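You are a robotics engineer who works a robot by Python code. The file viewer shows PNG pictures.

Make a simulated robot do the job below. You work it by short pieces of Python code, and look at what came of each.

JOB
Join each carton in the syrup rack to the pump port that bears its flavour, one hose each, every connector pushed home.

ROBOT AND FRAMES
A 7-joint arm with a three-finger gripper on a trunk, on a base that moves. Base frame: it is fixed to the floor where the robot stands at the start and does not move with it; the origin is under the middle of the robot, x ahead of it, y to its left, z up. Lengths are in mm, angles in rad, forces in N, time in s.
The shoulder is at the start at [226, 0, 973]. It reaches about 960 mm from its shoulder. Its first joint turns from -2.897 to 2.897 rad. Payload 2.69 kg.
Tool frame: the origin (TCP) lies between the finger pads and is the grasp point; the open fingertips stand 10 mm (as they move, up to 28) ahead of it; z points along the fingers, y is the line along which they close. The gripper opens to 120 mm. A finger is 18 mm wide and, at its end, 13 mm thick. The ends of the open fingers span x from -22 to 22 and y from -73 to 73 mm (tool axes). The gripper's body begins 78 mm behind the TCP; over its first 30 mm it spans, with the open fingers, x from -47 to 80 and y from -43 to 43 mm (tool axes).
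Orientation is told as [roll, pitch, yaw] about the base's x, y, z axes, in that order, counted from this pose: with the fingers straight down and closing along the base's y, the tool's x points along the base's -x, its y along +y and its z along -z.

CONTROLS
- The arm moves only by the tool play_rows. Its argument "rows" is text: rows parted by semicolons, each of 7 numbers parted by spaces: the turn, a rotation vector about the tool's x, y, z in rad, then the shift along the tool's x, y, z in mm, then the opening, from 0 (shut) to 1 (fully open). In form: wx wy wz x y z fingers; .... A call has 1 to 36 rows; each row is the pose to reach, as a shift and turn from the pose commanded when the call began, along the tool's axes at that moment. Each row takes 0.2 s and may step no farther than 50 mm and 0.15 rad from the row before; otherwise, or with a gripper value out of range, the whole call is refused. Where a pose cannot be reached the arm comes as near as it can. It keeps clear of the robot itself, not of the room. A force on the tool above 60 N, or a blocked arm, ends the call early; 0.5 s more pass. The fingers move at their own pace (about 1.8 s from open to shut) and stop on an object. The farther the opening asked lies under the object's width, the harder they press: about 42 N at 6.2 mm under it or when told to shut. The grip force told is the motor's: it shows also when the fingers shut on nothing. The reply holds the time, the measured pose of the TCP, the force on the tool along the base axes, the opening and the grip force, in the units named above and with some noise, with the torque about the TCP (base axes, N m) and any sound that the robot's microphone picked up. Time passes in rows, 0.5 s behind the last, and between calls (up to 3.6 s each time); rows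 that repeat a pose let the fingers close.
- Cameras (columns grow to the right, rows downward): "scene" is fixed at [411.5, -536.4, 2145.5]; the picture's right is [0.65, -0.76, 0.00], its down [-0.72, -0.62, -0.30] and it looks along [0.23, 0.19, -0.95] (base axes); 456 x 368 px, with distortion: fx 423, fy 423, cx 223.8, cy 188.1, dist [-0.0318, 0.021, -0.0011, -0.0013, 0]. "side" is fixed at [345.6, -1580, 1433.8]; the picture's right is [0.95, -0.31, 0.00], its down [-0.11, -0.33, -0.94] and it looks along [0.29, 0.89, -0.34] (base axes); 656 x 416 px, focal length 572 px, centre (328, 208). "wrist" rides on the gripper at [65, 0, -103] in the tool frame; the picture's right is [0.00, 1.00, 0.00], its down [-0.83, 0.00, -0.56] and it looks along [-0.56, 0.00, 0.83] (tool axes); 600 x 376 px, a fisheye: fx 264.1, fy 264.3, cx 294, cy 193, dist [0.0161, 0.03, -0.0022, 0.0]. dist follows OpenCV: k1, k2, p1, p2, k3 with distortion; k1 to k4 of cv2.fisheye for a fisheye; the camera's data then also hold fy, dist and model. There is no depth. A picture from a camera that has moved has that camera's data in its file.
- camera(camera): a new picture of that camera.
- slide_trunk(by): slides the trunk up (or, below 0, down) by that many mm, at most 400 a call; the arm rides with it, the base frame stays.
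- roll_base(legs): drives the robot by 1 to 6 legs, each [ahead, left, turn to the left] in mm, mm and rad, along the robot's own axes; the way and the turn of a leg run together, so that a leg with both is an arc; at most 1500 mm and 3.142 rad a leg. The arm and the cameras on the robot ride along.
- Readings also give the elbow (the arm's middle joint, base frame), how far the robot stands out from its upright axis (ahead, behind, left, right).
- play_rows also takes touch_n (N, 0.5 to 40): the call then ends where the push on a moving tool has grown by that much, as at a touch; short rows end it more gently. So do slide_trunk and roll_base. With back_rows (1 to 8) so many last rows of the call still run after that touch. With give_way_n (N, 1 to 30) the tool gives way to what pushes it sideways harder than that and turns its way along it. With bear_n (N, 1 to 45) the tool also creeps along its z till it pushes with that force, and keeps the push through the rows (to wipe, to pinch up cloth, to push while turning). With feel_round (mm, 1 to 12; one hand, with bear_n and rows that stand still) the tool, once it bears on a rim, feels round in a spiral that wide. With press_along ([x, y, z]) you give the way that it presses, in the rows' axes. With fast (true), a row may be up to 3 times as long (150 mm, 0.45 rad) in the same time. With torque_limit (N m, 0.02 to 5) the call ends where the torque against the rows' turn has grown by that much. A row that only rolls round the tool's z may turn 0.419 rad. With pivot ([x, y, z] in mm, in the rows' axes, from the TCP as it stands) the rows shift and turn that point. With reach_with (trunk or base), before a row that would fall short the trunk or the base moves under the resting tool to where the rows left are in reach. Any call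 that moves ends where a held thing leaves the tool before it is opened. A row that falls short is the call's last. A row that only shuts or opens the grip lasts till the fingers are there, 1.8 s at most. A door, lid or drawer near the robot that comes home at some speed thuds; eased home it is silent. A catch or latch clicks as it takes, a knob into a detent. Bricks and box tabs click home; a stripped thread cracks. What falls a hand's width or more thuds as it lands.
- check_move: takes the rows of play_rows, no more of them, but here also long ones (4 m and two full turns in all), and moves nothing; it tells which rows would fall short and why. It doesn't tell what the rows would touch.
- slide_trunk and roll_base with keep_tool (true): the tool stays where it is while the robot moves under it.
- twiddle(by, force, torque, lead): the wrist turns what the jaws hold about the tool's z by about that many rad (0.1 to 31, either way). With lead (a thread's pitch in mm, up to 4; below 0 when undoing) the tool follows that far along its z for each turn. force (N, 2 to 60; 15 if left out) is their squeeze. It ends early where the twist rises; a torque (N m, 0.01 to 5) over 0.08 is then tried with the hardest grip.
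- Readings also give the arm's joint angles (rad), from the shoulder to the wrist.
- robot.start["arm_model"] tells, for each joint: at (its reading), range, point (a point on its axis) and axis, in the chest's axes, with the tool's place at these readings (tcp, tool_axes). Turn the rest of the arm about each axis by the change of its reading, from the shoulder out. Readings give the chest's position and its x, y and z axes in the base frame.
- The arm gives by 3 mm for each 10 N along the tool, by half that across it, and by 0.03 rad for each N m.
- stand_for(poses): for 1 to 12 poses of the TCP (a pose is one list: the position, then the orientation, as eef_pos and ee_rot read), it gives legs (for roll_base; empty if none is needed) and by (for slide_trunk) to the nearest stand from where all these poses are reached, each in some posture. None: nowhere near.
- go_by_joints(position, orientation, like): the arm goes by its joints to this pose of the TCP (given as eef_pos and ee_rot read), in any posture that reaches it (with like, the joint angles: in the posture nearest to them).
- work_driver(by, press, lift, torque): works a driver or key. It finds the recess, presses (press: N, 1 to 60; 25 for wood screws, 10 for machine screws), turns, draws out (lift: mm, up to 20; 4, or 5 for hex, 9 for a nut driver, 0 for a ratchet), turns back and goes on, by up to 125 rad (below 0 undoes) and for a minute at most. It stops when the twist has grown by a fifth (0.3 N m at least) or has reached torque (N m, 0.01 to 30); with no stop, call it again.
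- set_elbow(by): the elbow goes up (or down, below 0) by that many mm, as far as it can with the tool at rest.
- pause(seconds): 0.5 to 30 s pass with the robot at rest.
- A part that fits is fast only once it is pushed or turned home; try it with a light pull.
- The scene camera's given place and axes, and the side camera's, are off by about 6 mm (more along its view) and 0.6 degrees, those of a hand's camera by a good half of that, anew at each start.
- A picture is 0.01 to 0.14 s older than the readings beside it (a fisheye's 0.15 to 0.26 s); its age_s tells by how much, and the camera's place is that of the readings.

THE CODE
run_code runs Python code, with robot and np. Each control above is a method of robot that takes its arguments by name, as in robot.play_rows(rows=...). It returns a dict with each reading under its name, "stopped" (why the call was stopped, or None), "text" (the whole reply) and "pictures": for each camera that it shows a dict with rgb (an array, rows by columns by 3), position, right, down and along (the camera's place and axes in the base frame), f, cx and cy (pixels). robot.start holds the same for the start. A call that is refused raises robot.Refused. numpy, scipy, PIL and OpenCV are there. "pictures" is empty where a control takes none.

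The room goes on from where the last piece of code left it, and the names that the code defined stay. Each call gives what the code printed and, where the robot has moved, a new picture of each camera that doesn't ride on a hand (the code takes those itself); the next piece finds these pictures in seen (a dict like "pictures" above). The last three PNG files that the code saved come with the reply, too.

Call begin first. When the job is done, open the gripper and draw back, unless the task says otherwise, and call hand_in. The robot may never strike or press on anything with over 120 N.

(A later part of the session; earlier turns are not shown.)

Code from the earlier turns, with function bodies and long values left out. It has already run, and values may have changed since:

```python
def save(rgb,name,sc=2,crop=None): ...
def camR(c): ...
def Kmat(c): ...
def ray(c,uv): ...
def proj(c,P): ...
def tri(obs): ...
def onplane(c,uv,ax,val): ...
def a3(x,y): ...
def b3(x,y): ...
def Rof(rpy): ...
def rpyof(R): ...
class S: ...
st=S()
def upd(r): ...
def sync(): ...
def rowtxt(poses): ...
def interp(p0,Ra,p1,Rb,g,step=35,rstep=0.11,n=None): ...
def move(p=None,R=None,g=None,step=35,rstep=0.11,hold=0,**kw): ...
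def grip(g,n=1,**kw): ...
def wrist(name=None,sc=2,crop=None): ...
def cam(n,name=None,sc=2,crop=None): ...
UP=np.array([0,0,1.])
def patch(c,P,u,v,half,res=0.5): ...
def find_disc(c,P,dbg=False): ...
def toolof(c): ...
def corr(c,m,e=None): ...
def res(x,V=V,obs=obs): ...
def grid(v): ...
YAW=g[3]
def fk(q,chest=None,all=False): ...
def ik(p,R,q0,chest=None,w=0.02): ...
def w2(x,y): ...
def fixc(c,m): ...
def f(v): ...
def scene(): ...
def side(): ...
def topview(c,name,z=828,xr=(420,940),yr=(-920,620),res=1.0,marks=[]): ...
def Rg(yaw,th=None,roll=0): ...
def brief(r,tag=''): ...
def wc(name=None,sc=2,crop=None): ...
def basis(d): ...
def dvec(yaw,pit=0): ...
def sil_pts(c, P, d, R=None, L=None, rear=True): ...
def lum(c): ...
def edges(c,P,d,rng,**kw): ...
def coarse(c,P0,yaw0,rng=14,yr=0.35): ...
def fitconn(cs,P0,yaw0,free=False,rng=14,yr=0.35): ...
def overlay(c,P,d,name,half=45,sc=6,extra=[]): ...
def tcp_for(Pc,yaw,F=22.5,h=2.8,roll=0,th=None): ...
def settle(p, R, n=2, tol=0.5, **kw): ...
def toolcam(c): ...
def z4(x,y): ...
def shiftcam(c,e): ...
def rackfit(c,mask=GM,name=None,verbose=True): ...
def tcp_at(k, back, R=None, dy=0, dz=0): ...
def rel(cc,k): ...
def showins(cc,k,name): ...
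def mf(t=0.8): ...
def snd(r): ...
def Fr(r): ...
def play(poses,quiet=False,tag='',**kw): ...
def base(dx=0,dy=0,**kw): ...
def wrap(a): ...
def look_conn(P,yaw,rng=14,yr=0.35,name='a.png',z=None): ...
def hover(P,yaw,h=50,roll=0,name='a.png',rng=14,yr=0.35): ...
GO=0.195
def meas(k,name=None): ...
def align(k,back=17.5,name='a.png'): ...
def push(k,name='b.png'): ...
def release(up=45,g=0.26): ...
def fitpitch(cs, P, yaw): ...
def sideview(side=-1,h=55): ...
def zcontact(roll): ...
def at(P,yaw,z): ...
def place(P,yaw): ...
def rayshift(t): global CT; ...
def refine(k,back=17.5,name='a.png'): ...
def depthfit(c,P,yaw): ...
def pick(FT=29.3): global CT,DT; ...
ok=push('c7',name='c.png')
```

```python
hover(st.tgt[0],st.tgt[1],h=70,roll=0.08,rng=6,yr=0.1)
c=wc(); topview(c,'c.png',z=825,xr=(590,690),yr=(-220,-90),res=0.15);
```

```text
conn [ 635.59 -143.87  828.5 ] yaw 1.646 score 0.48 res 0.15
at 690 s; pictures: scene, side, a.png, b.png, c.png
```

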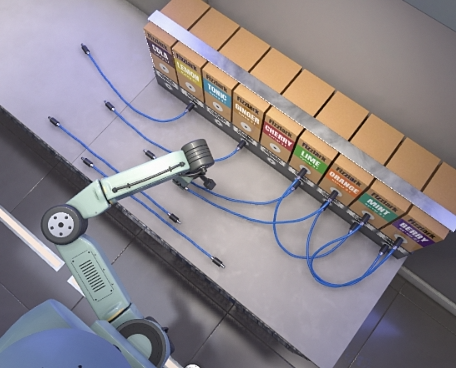

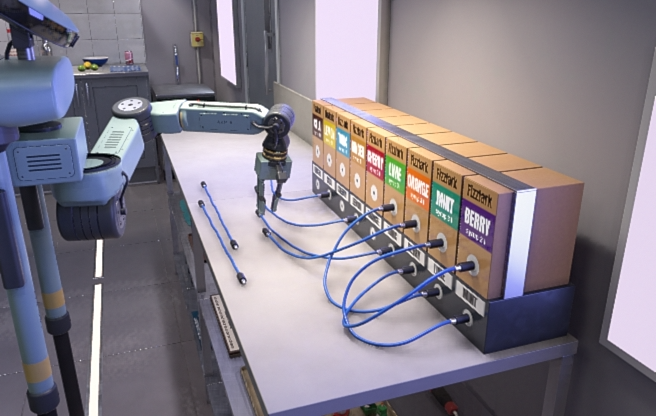

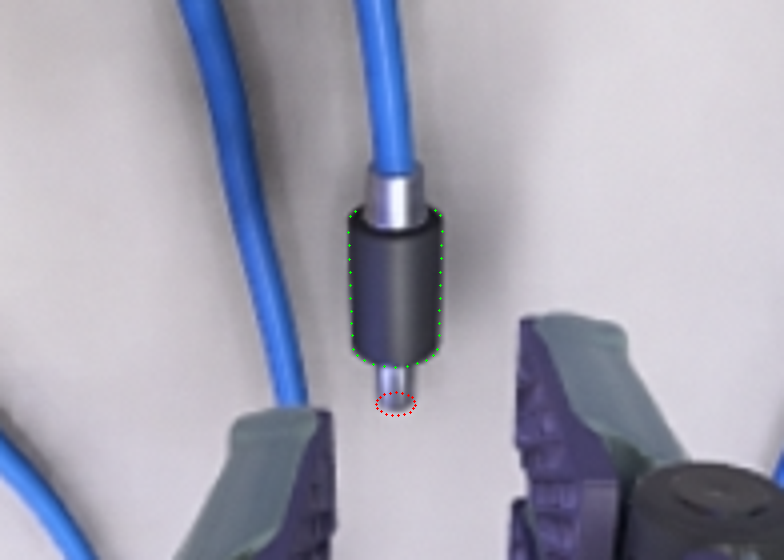

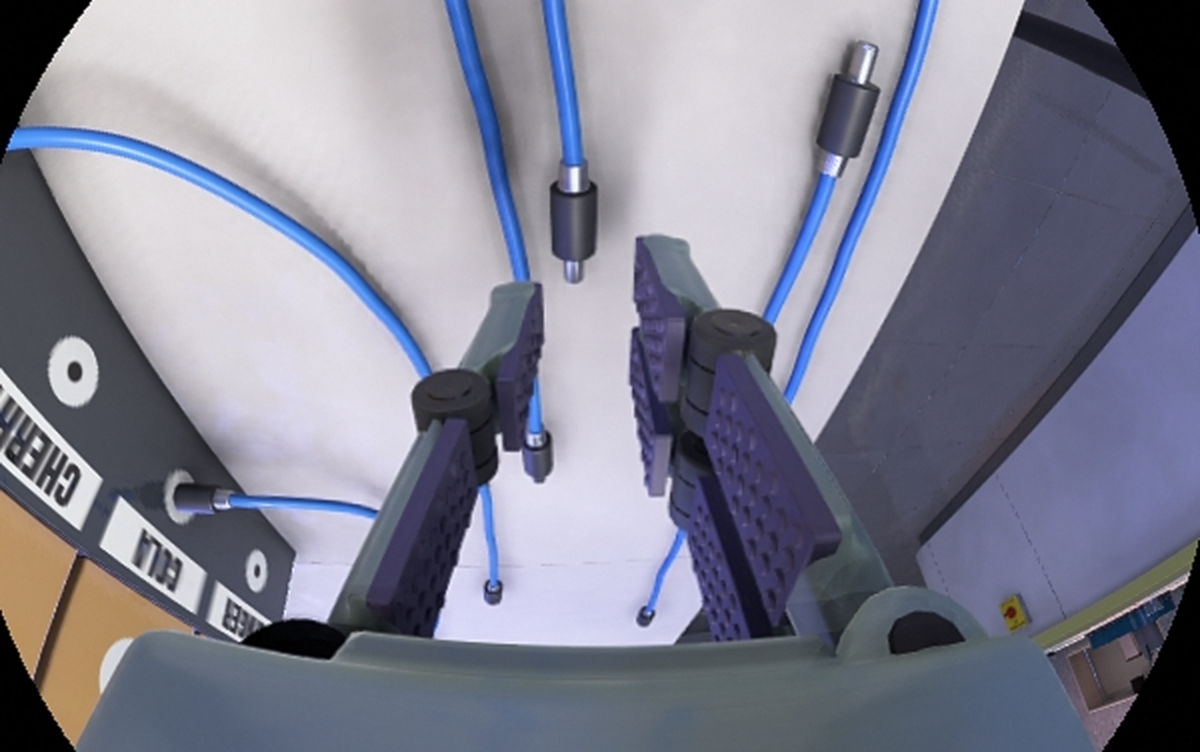

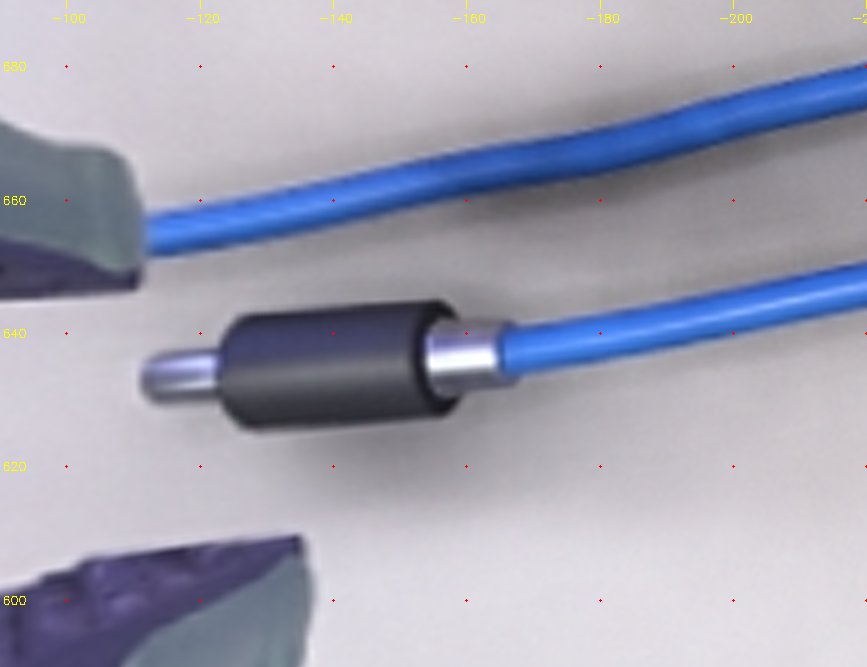

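```python
v=sideview()
ok=abs(v[4])<0.04 and pick()
if ok:
    r=move(*at([640,-175],1.6,915),step=12,quiet=True)
    r=move(*at([720,-240],0.95,930),step=15,rstep=0.07,quiet=True)
    r=move(tcp_at('p5',62,dz=15),Rg(YAW),step=15,rstep=0.07)
    ok=align('p5',name='b.png'); print(ok); wc('c.png')
```

```text
pose [ 635.71 -144.6   829.56] yaw 1.646 pitch 0.009 [-2.21  0.77  0.36]
  conn [ 634.67 -143.02  828.5 ] yaw 1.650 score 0.48 res 0.14
  touch z 853.1 -> 853.4 (852.2) [1.6, 2.5] tool [-7.72  0.22 26.45] free [-8.76  0.19 27.94] fwd 28.11 dyaw -0.002 sc 0.42 res 0.19
  touch z 851.8 -> 852.1 (852.2) [1.2, 2.2] tool [-10.87   0.53  27.29] free [-11.25   0.52  27.81] fwd 30.93 dyaw 0.006 sc 0.43 res 0.19
  touch z 851.3 -> 851.8 (852.2) [0.3, 2.7] tool [-9.9  -1.08 26.91] free [-9.27 -1.06 26.04] fwd 29.24 dyaw -0.000 sc 0.44 res 0.16
held: gap 18.0 gf 32.2 CT [-9.59 -0.6  26.47]
 p [785.1, -322.3, 901.4] rpy [0.006, -0.254, 0.033] F [0.8, 0.0, -0.5] gap 18.0 gf 32.1 elbz 1089 q7 -0.737 
  far [38.3  -1.14  0.93] [-0.   -0.01] 175
  near [21.09  0.72  1.65] [ 0.01 -0.01] 170
  near [18.28  1.48  0.27] [ 0.01 -0.01] 168
  near [17.66  0.63  0.11] [ 0.01 -0.01] 167
  near [17.62  0.63  1.09] [ 0.01 -0.01] 164
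True
at 729 s; pictures: scene, side, a.png, b.png, c.png
```

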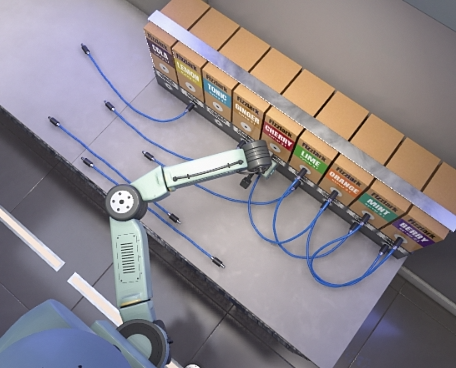

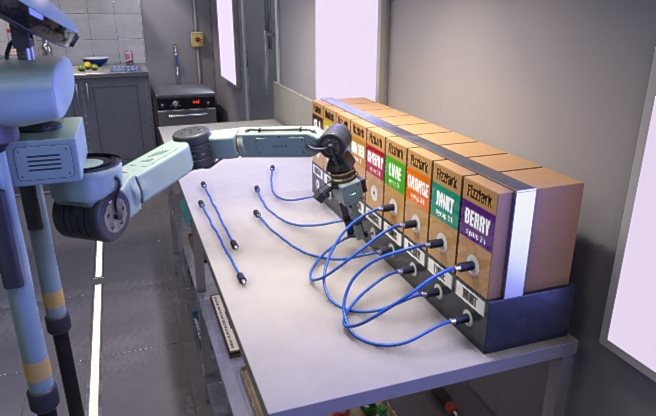

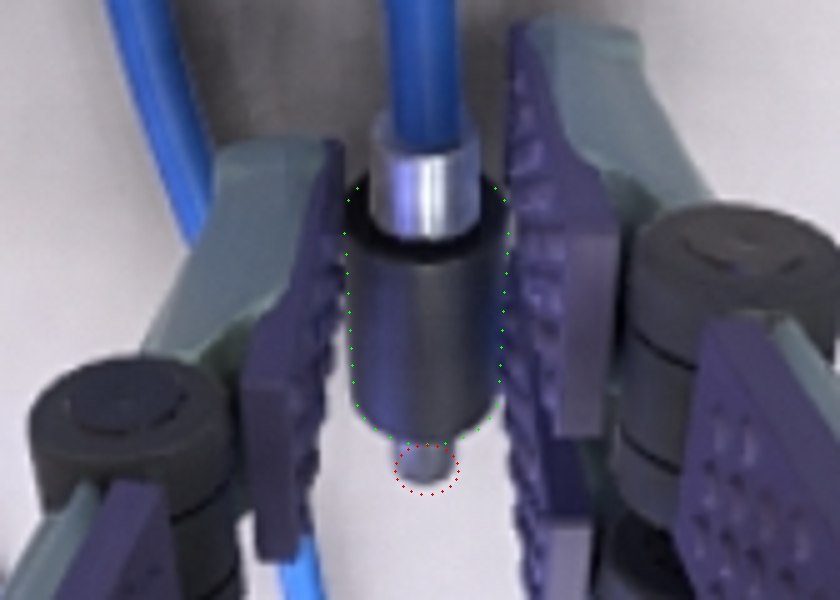

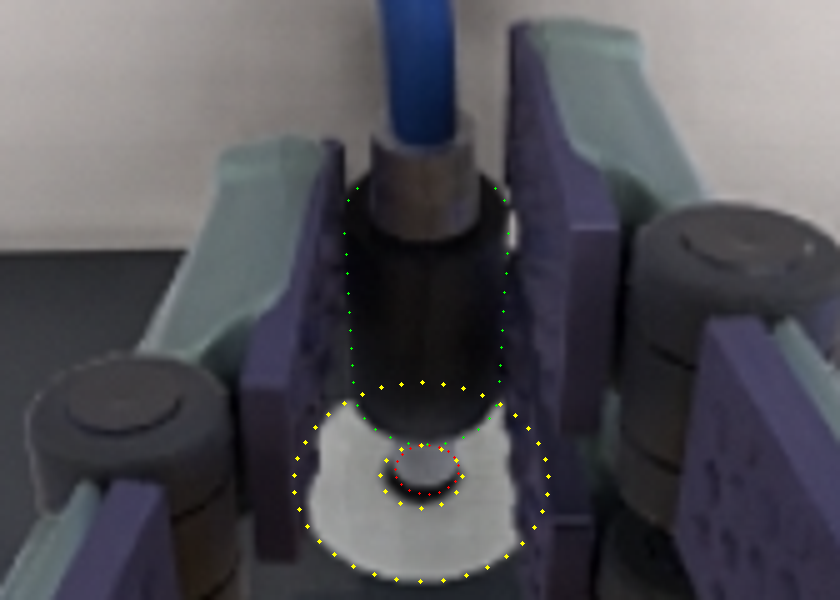

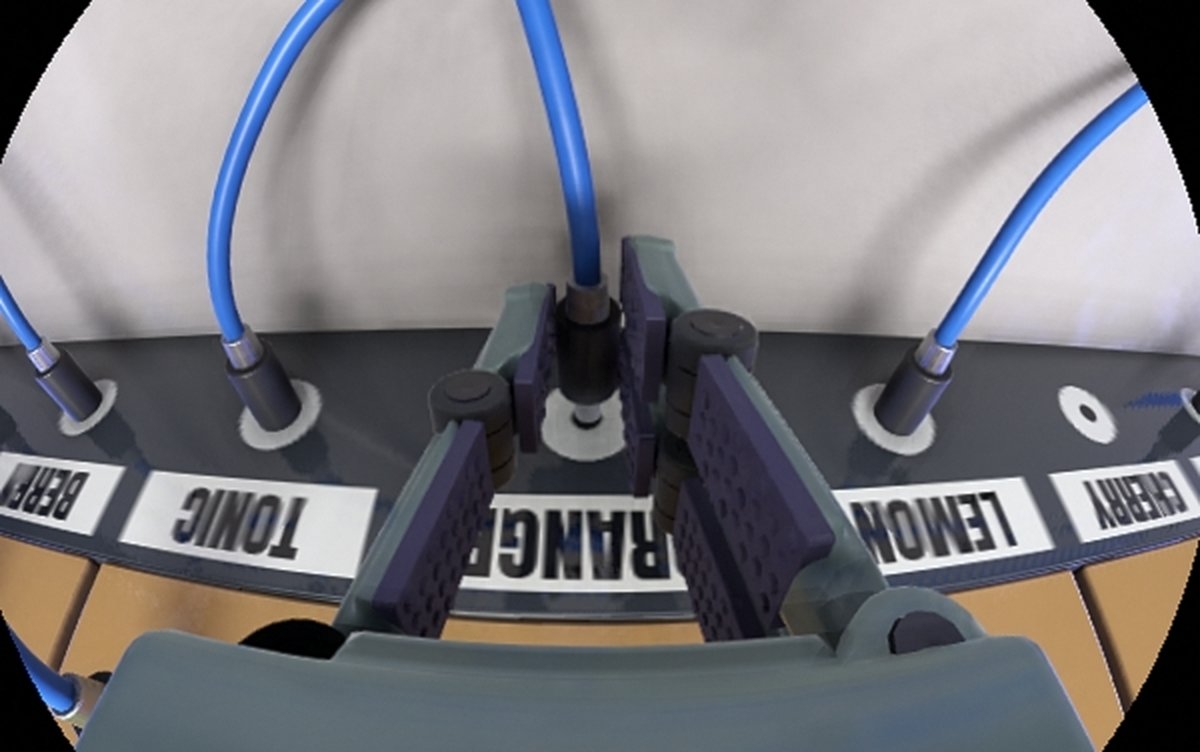

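```python
ok=push('p5',name='c.png'); print(ok)
if ok:
    release(); r=move([700,-290,1020],Rg(0),GO); r=move([600,-330,1020],Rg(-0.5),GO); r=base(0,260); r=move([550,-185,980],Rg(-1.4)); hover([536,-197],-1.535,roll=0.08); brief(st.r); print(st.r['elbow'])
```

```text
0 F [-0.3  0.2 -0.1] rel [16.78 -0.32  1.08] gap 18.0 
   1 F [-0.6 -0.1  0.2] rel [14.74 -0.63  1.07] gap 18.0 
   2 F [-0.2  0.5  0.2] rel [13.9   0.13  1.02] gap 18.0 
   3 F [-1.1  0.7  0.6] rel [12.77  0.18  1.31] gap 18.0 
   4 F [-3.5 -0.5  1.9] rel [11.48  0.23  1.25] gap 18.0 
   5 F [-4.8 -0.7  2. ] rel [10.61  0.25  1.23] gap 18.0 
   6 F [-3.2 -0.5  1.8] rel [9.02 0.29 1.23] gap 18.0 
   7 F [-4.  -0.2  1.8] rel [7.72 0.34 1.17] gap 18.0 
   8 F [-5.8 -0.8  1.2] rel [7.05 0.34 1.17] gap 18.0 
   9 F [-8.5 -0.1  1.8] rel [6.15 0.41 1.15] gap 18.0 
   10 F [-9.9 -0.3  1.4] rel [5.71 0.47 1.11] gap 18.0 
   11 F [-11.3  -0.2   1.9] rel [5.52 0.51 1.12] gap 18.0 
   12 F [-13.5  -0.1   1.7] rel [4.74 0.62 1.  ] gap 18.0 
   ['heard: snap']
   13 F [-9.9  0.3  1.3] rel [2.37 0.59 0.94] gap 18.0 SNAP
   14 F [-11.2   0.3   0.2] rel [0.7  0.46 0.87] gap 18.0 
   15 F [-14.5   0.4   0.1] rel [0.81 0.56 0.96] gap 18.0 
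   16 F [-15.5  -0.    0.4] rel [0.82 0.54 0.97] gap 18.0 
   17 F [-19.1  -0.1   1.5] rel [0.78 0.52 0.94] gap 18.0 
  torque [-0.01, 0.39, 0.06]
  pull [ 4.5 -0.8  2.6] rel [0.89 0.56 0.89] moved 0.11
True
 p [786.1, -320.1, 945.4] rpy [-0.001, -0.252, 0.034] F [-0.8, 0.9, 0.5] gap 31.4 gf 0.0 elbz 1110 q7 -0.705 
 p [699.4, -291.2, 1019.1] rpy [-0.002, -0.252, -0.004] F [-0.1, -0.2, 0.2] gap 23.5 gf 0.1 elbz 1137 q7 -0.67 
 p [598.9, -329.3, 1020.2] rpy [0.002, -0.251, -0.501] F [0.2, 0.4, -0.6] gap 23.5 gf 0.0 elbz 1109 q7 -0.344 
base [-1.7, -163.3, 0.01] [597.5, -74.7, 1021.7] []
 p [551.1, -184.2, 978.4] rpy [0.002, -0.248, -1.397] F [-0.8, -0.1, 0.0] gap 23.5 gf 0.0 elbz 1056 q7 0.195 
  conn [ 535.46 -197.99  828.5 ] yaw -1.542 score 0.48 res 0.14
 p [532.8, -183.2, 902.4] rpy [0.079, -0.247, -1.551] F [-0.1, -0.5, -0.8] gap 23.5 gf 0.1 elbz 993 q7 0.339 ['mean force: [0.12, -0.2, -1.39]']
[360.5, 173.5, 993.4]
at 757 s; pictures: scene, side, c.png, a.png, b.png
```

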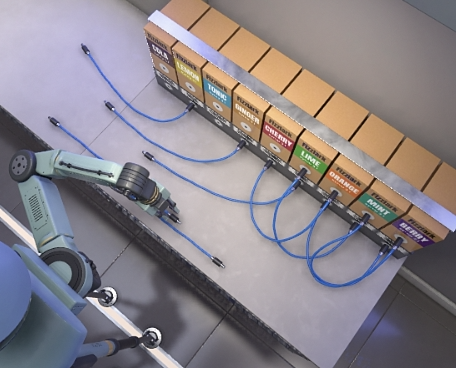

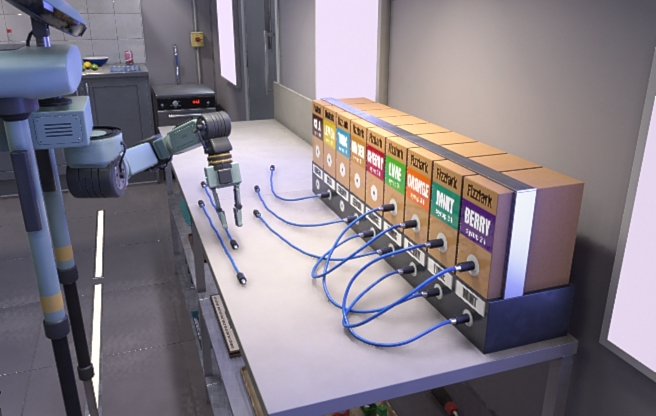

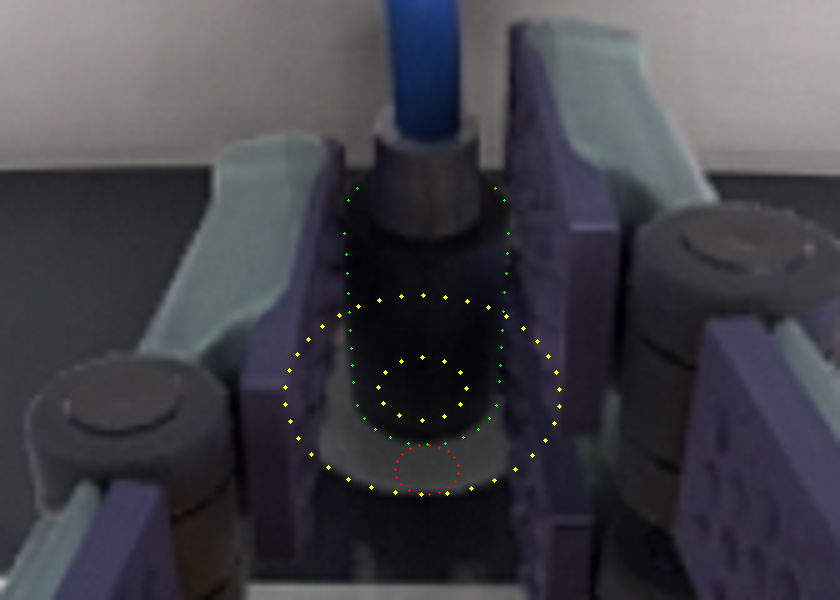

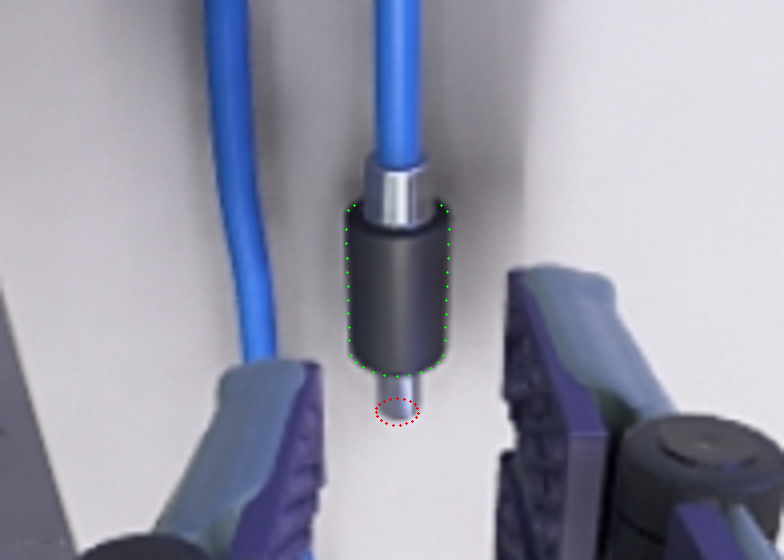

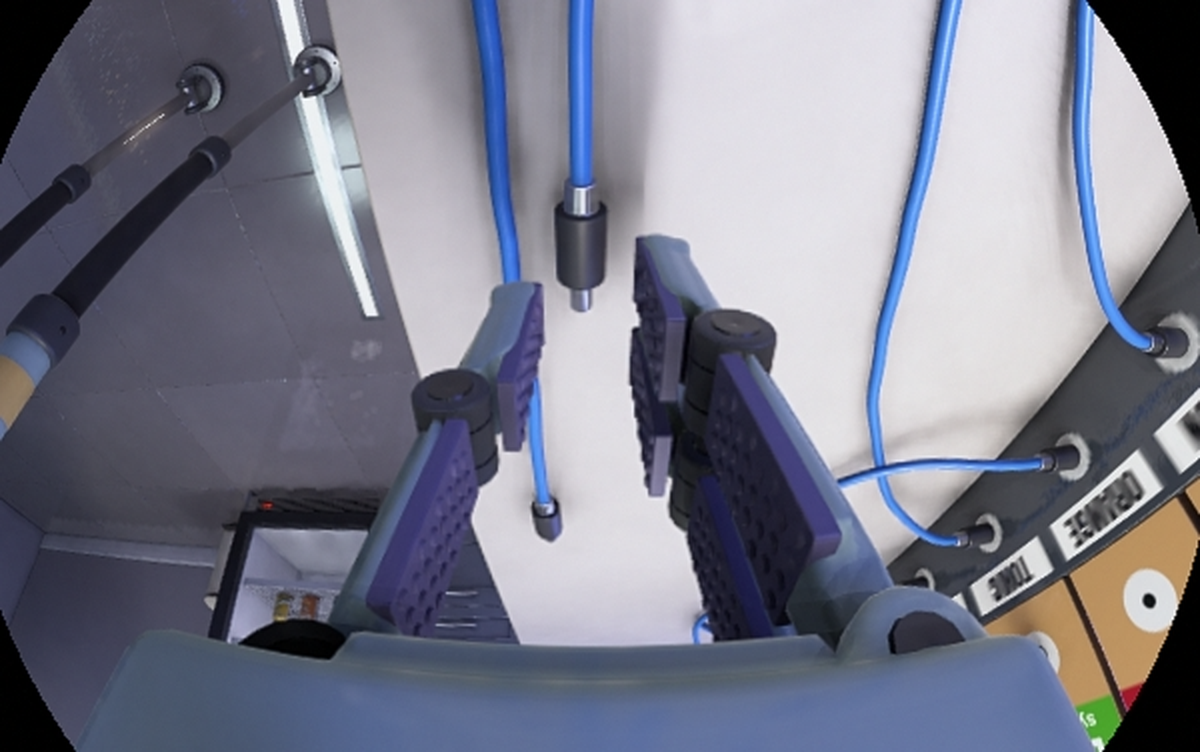

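```python
ok=pick()
if ok:
    r=move(*at([550,-230],-1.53,890),step=12,quiet=True)
    r=move(*at([555,-300],-1.53,920),step=15,quiet=True)
    r=move(*at([590,-290],-1.2,1030),step=15,quiet=True)
    r=move(*at([700,-305],-0.4,1035),step=15,rstep=0.07,quiet=True)
    r=move(tcp_at('c5',70,dz=8),Rg(YAW),step=15,rstep=0.07)
    ok=align('c5',name='b.png'); print(ok); topview(scene(),'c.png')
```

```text
conn [ 534.46 -197.57  828.5 ] yaw -1.537 score 0.48 res 0.17
  touch z 852.2 -> 852.4 (852.2) [0.7, 2.6] tool [-10.07  -0.55  27.03] free [-9.47 -0.52 26.22] fwd 29.45 dyaw 0.015 sc 0.42 res 0.17
held: gap 17.4 gf 33.3 CT [-9.77 -0.6  26.63]
 p [777.7, -320.0, 1004.3] rpy [0.002, -0.254, 0.032] F [0.5, -0.5, -0.1] gap 17.4 gf 32.6 elbz 1158 q7 -1.124 
  far [38.61  0.36  0.88] [0. 0.] 300
  near [20.41 -0.57  0.69] [0. 0.] 227
  near [18.12 -0.04  0.7 ] [0. 0.] 227
  near [18.    1.29  0.65] [0. 0.] 222
  near [17.29  0.62  1.6 ] [0. 0.] 230
  near [17.31  0.6   1.57] [0. 0.] 229
True
at 785 s; pictures: scene, side, a.png, b.png, c.png
```

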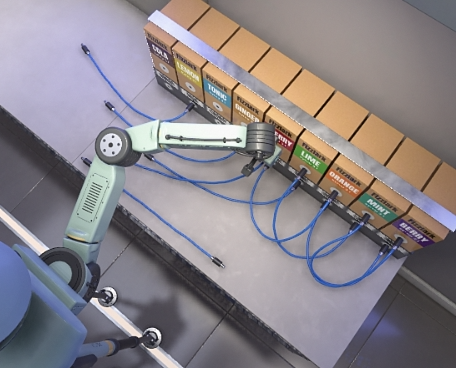

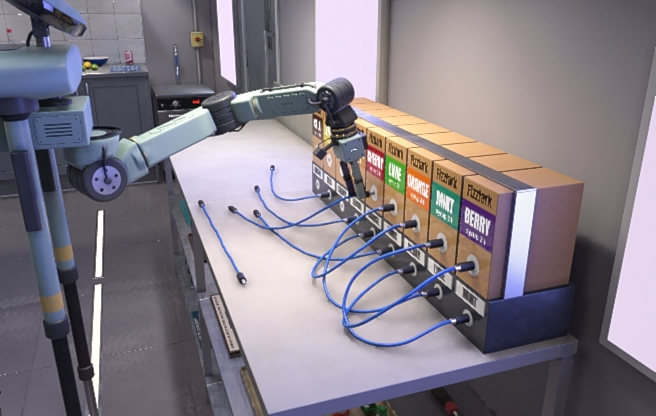

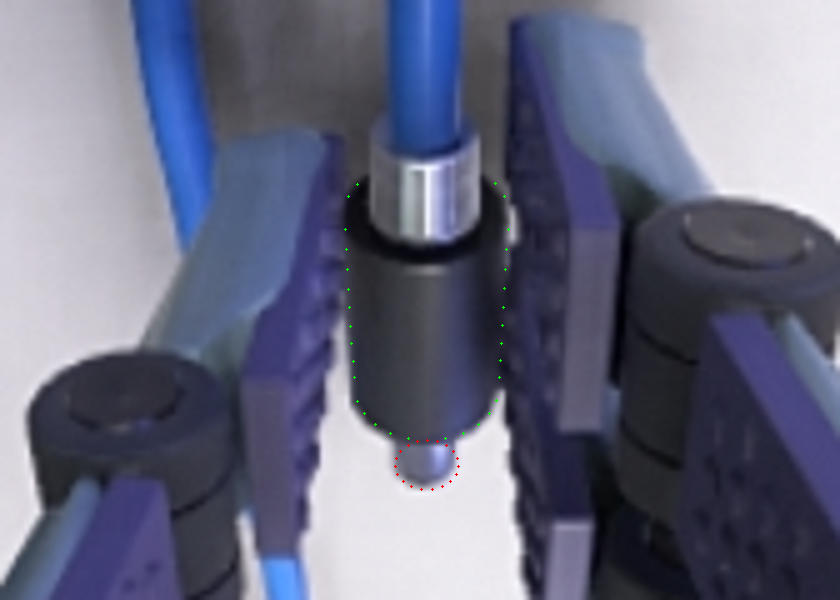

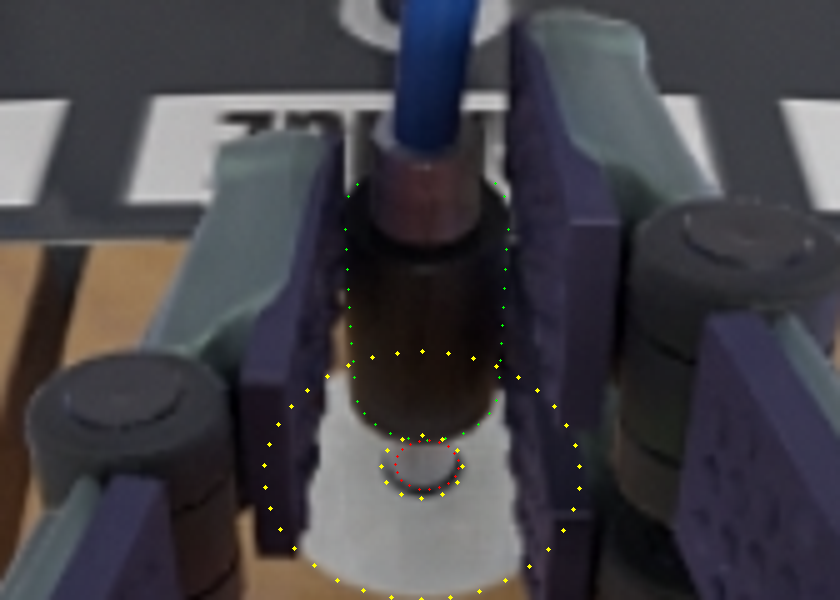

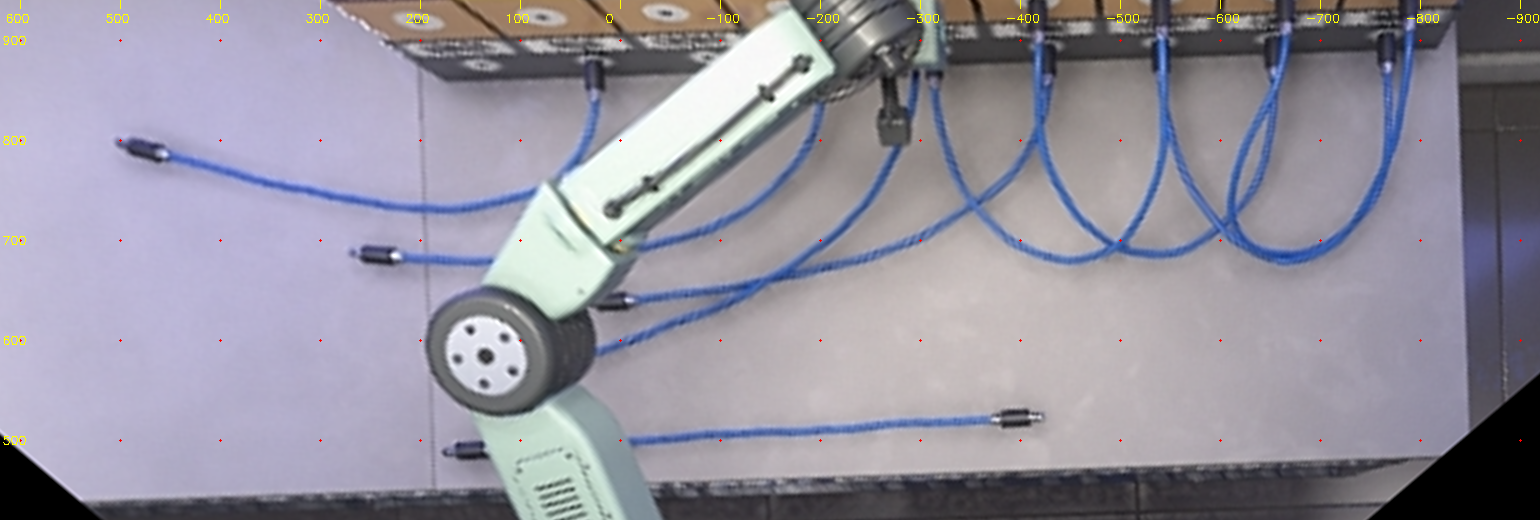

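```python
r=move(st.cp-UP*0.7,hold=2,quiet=True); print(meas('c5')[0])
ok=push('c5',name='c.png'); print(ok)
if ok:
    release(); sd=side(); Pf=onplane(sd,np.array([234.,209.]),2,828.5); print(Pf)
    r=move([680,-160,1070],Rg(0.9),GO); r=move([590,0,980],Rg(1.8)); hover([Pf[0],Pf[1]],1.9,roll=0.08,rng=24,h=70); brief(st.r)
```

```text
[16.7  -0.22 -0.82]
   0 F [-1.8 -0.8  0.2] rel [16.67 -0.12 -0.78] gap 17.4 
   1 F [-3.   0.1  1.4] rel [15.47  0.56  0.11] gap 17.4 
   2 F [-4.4  1.3  2.4] rel [14.83  0.65  0.4 ] gap 17.4 
   3 F [-3.1  1.1  1.8] rel [12.49  0.74  0.41] gap 17.4 
   4 F [-5.4  1.6  1.6] rel [11.38  0.76  0.4 ] gap 17.4 
   5 F [-3.2  1.3  1.4] rel [9.5  0.77 0.34] gap 17.4 
   6 F [-3.8  1.6  0.7] rel [8.24 0.78 0.45] gap 17.4 
   7 F [-6.4  2.2  0.3] rel [7.65 0.79 0.43] gap 17.4 
   8 F [-7.7  2.6 -0.3] rel [7.36 0.76 0.45] gap 17.4 
   9 F [-10.    2.9   1.8] rel [6.63 0.77 0.44] gap 17.4 
   10 F [-11.3   2.9   1.7] rel [6.29 0.74 0.41] gap 17.4 
   11 F [-13.    2.8   1.5] rel [5.8  0.77 0.45] gap 17.4 
   ['heard: snap']
   12 F [-10.3   2.6   1.5] rel [3.55 0.74 0.49] gap 17.4 SNAP
   13 F [-9.8  2.6  2.1] rel [2.08 0.69 0.35] gap 17.4 
   14 F [-11.5   2.6   1.4] rel [1.85 0.71 0.34] gap 17.4 
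   15 F [-15.5   4.2   1.5] rel [1.74 0.66 0.36] gap 17.4 
   16 F [-18.1   3.5   0.8] rel [1.72 0.63 0.47] gap 17.4 
   17 F [-22.1   2.4  -0. ] rel [0.89 0.54 0.36] gap 17.4 
  torque [0.05, 0.5, 0.12]
  pull [ 3.7 -0.9  1. ] rel [0.95 0.65 0.42] moved 0.07
True
 p [787.1, -319.0, 1056.8] rpy [-0.004, -0.251, 0.032] F [0.2, 0.0, -0.2] gap 30.7 gf 0.0 elbz 1178 q7 -1.056 
[580.05  67.98 828.5 ]
 p [679.0, -161.2, 1069.6] rpy [0.001, -0.249, 0.901] F [0.3, 0.0, -0.8] gap 23.8 gf 0.0 elbz 1215 q7 -1.862 
 p [587.3, 1.4, 979.8] rpy [-0.001, -0.253, 1.796] F [-0.6, -0.8, -0.5] gap 23.8 gf 0.0 elbz 1186 q7 -2.496 
  conn [577.85  59.59 828.5 ] yaw 1.940 score 0.46 res 0.16
 p [585.8, 54.4, 923.9] rpy [0.082, -0.25, 1.878] F [0.0, -0.4, 0.9] gap 23.8 gf 0.0 elbz 1153 q7 -2.457 ['mean force: [-0.2, 0.05, -0.09]']
at 812 s; pictures: scene, side, c.png, a.png, b.png
```

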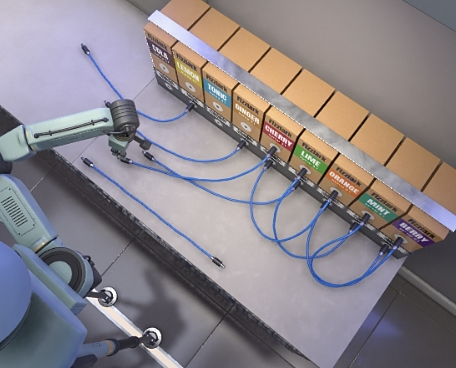

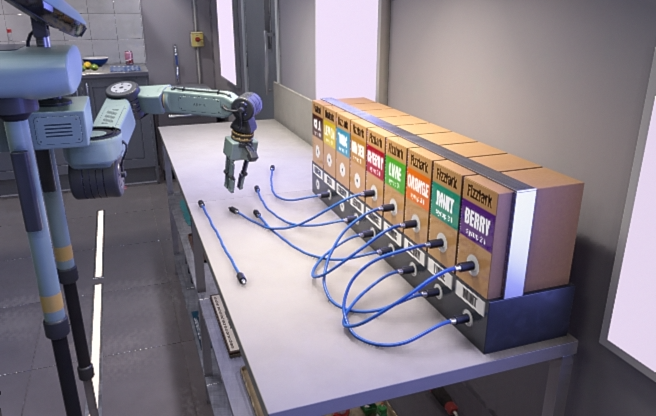

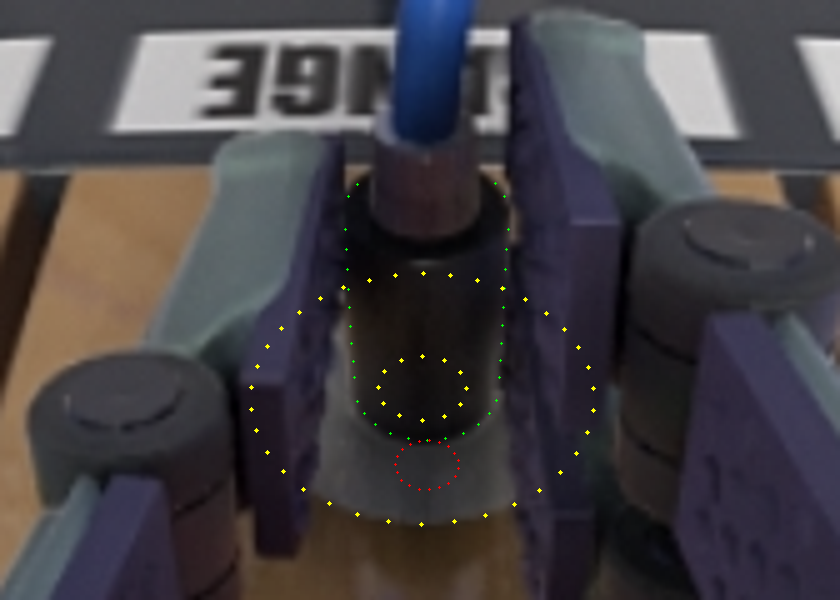

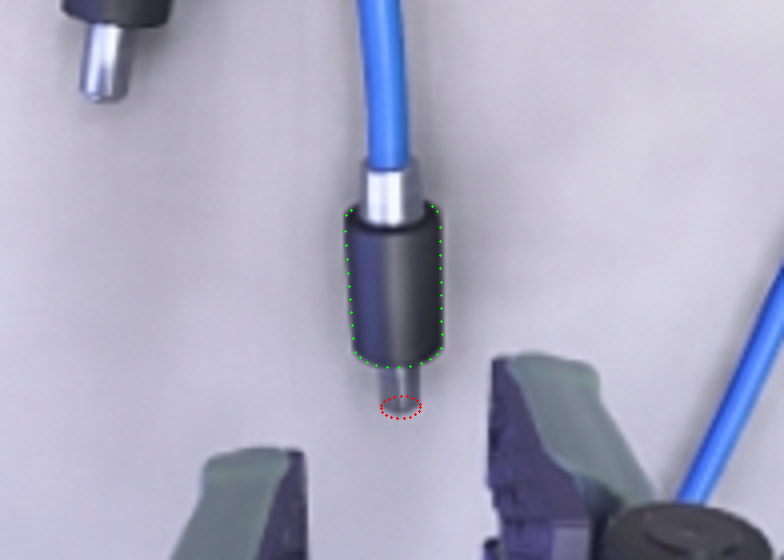

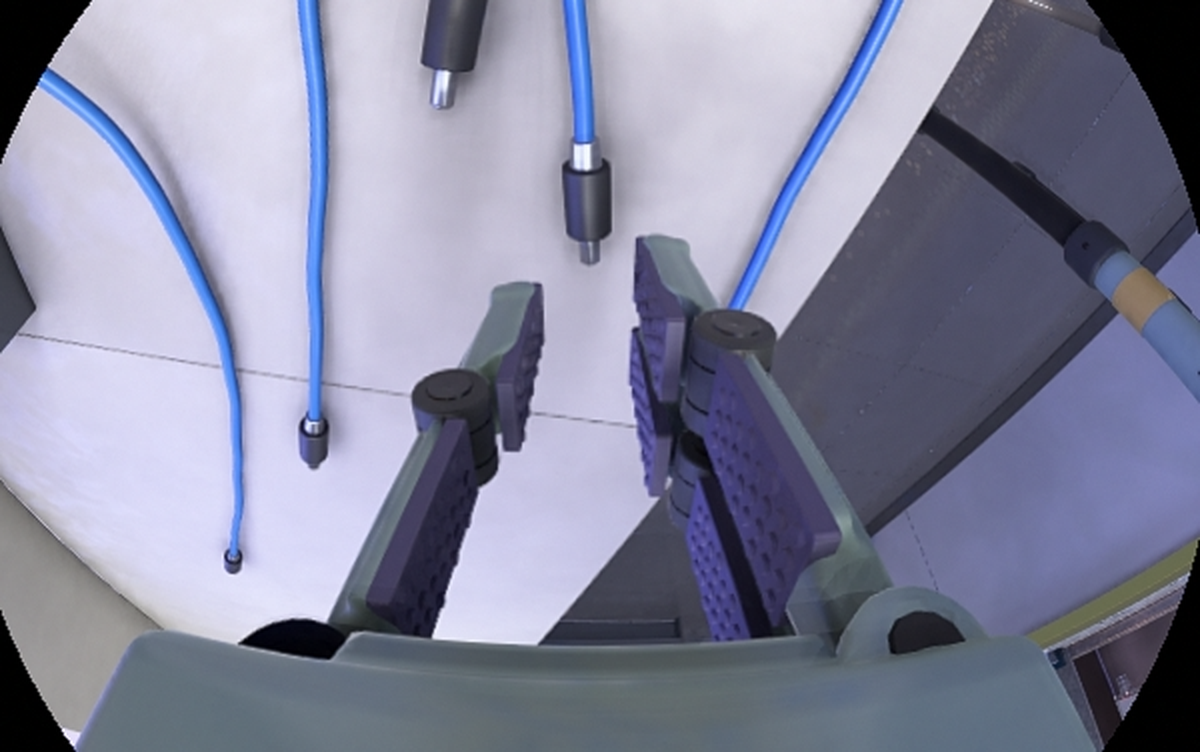

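```python
ok=pick()
if ok:
    r=move(*at([595,35],1.8,915),step=12,quiet=True)
    r=move(*at([700,-10],1.0,935),step=15,rstep=0.07,quiet=True)
    r=move(tcp_at('p3',62,dz=18),Rg(YAW),step=15,rstep=0.07)
    ok=align('p3',name='b.png'); print(ok); wc('c.png')
```

```text
conn [577.47  59.35 828.5 ] yaw 1.947 score 0.47 res 0.16
  touch z 851.5 -> 851.1 (852.2) [0.0, 2.4] tool [-9.09 -0.21 26.82] free [-9.1  -0.21 26.85] fwd 28.85 dyaw -0.001 sc 0.45 res 0.16
held: gap 18.2 gf 34.0 CT [-9.09 -0.6  26.84]
 p [778.6, -102.4, 904.1] rpy [0.001, -0.247, 0.033] F [0.4, -0.2, -0.6] gap 18.2 gf 33.9 elbz 1091 q7 -0.815 
  far [37.62  0.89  0.34] [ 0.01 -0.01] 176
  near [21.12 -0.99  1.99] [ 0.01 -0.  ] 166
  near [18.19 -0.25  0.62] [ 0.01 -0.  ] 165
  near [17.22  0.12  0.35] [ 0.01 -0.01] 164
  near [17.04  1.6   0.27] [ 0.01 -0.01] 165
  near [17.13 -0.06  1.18] [ 0.01 -0.01] 166
True
at 838 s; pictures: scene, side, a.png, b.png, c.png
```

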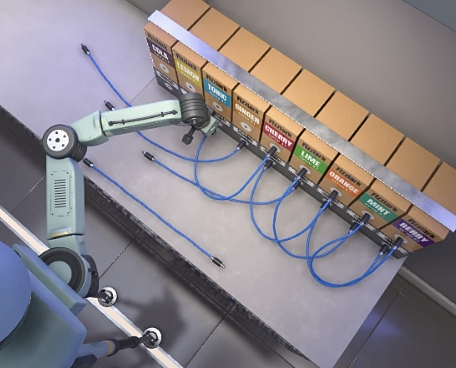

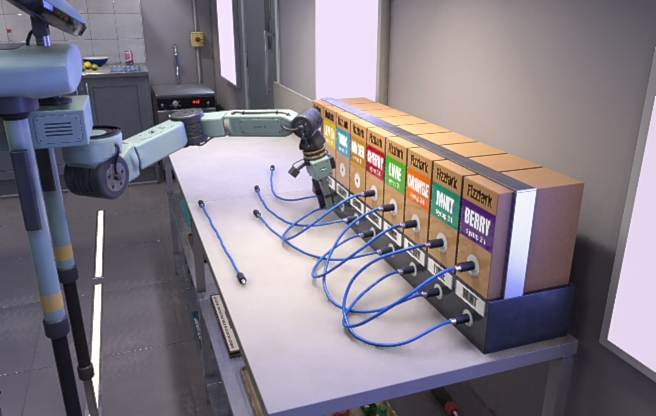

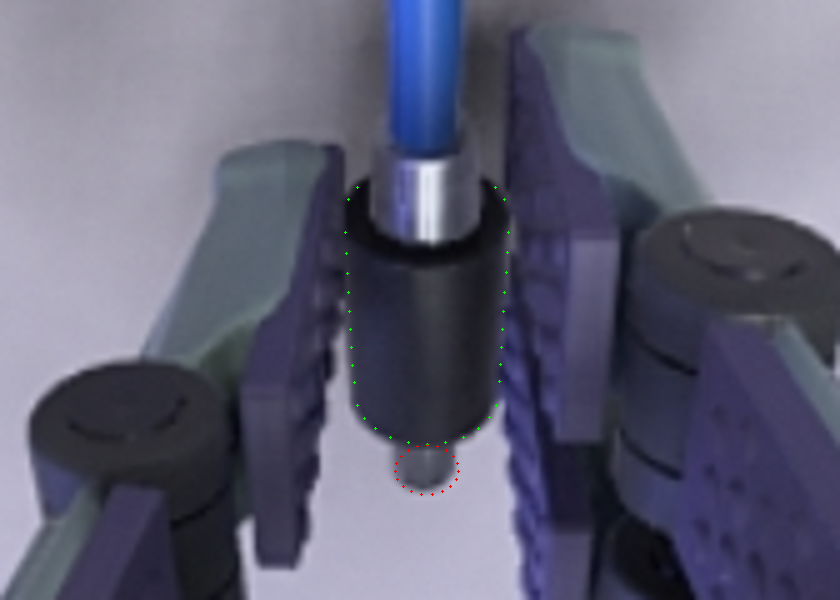

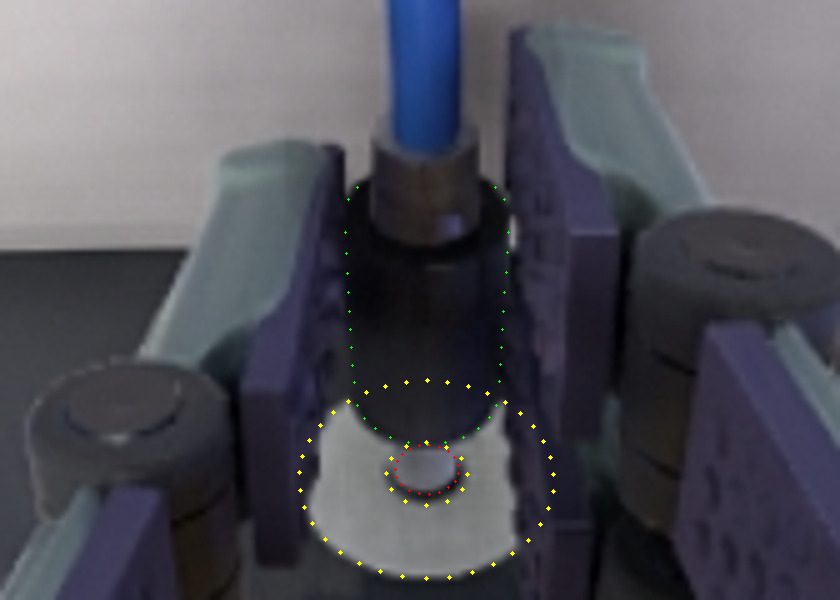

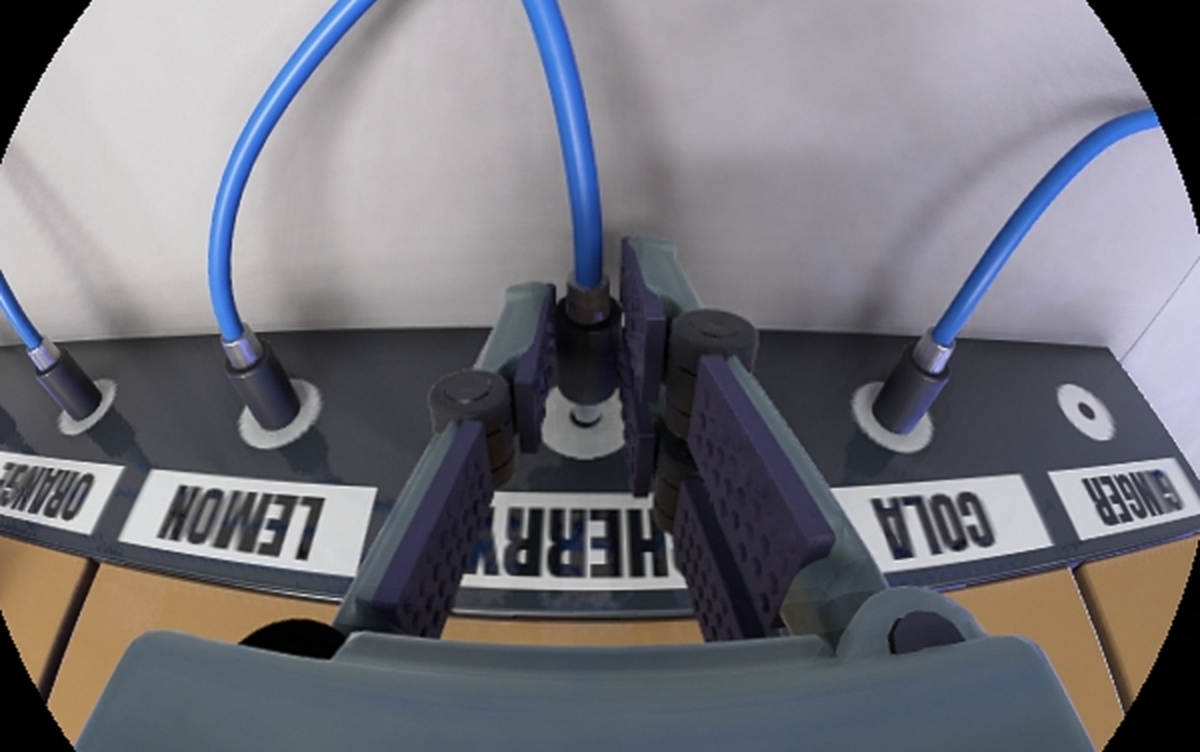

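```python
ok=push('p3',name='c.png'); print(ok)
if ok:
    release(); r=move([720,-50,1020],Rg(0.5),GO); r=move([650,-20,980],Rg(1.55)); hover([639,6],1.58,roll=0.08,rng=16,h=60); brief(st.r)
```

```text
0 F [ 0.  -0.2 -0. ] rel [16.17  0.7   1.  ] gap 18.2 
   1 F [-0.2  0.   0.1] rel [14.57  0.68  0.81] gap 18.2 
   2 F [-0.4 -0.4 -0.3] rel [13.28  0.35  0.59] gap 18.2 
   3 F [-2.5 -0.2  0.5] rel [12.33  0.27  0.58] gap 18.2 
   4 F [-3.6 -0.7 -0.5] rel [11.19  0.36  0.59] gap 18.2 
   5 F [-3.9 -1.8 -0.5] rel [9.9 0.5 0.6] gap 18.2 
   6 F [-3.5 -1.5 -0.6] rel [8.14 0.45 0.6 ] gap 18.2 
   7 F [-5.3 -0.3  0.6] rel [7.   0.38 0.61] gap 18.2 
   8 F [-7.  -0.7  0.5] rel [6.8  0.41 0.62] gap 18.2 
   9 F [-9.  -0.3  0.4] rel [6.09 0.41 0.66] gap 18.2 
   10 F [-10.4  -0.3   0.5] rel [5.74 0.42 0.67] gap 18.2 
   11 F [-13.1   0.1   0. ] rel [4.91 0.42 0.71] gap 18.2 
   12 F [-10.6  -0.5  -0.2] rel [2.98 0.39 0.67] gap 18.2 
   ['heard: snap']
   13 F [-10.3  -0.7   0.1] rel [2.31 0.4  0.64] gap 18.2 SNAP
   14 F [-10.5   0.2  -0.6] rel [1.05 0.32 0.63] gap 18.2 
   15 F [-13.2   0.6   0.4] rel [0.95 0.31 0.64] gap 18.2 
   16 F [-17.    1.4   0.1] rel [0.92 0.32 0.61] gap 18.2 
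   17 F [-19.9   0.2   0.4] rel [0.9  0.32 0.58] gap 18.2 
  torque [-0.01, 0.39, 0.07]
  pull [ 3.2 -0.6 -2.5] rel [0.87 0.34 0.42] moved -0.03
True
 p [778.9, -98.7, 946.5] rpy [0.0, -0.248, 0.033] F [-0.3, 0.3, 0.1] gap 31.4 gf 0.2 elbz 1108 q7 -0.791 
 p [717.8, -50.0, 1018.6] rpy [0.001, -0.252, 0.5] F [0.3, -0.4, -0.9] gap 23.4 gf 0.0 elbz 1164 q7 -1.21 
 p [651.0, -20.3, 980.0] rpy [0.0, -0.247, 1.553] F [0.8, 0.1, -0.3] gap 23.4 gf 0.1 elbz 1192 q7 -2.26 
  conn [640.03   9.38 828.5 ] yaw 1.638 score 0.48 res 0.19
 p [641.7, -7.7, 910.8] rpy [0.084, -0.246, 1.557] F [-0.8, 0.8, 0.7] gap 23.4 gf 0.1 elbz 1163 q7 -2.288 ['mean force: [0.3, -0.23, -0.63]']
at 862 s; pictures: scene, side, c.png, a.png, b.png
```

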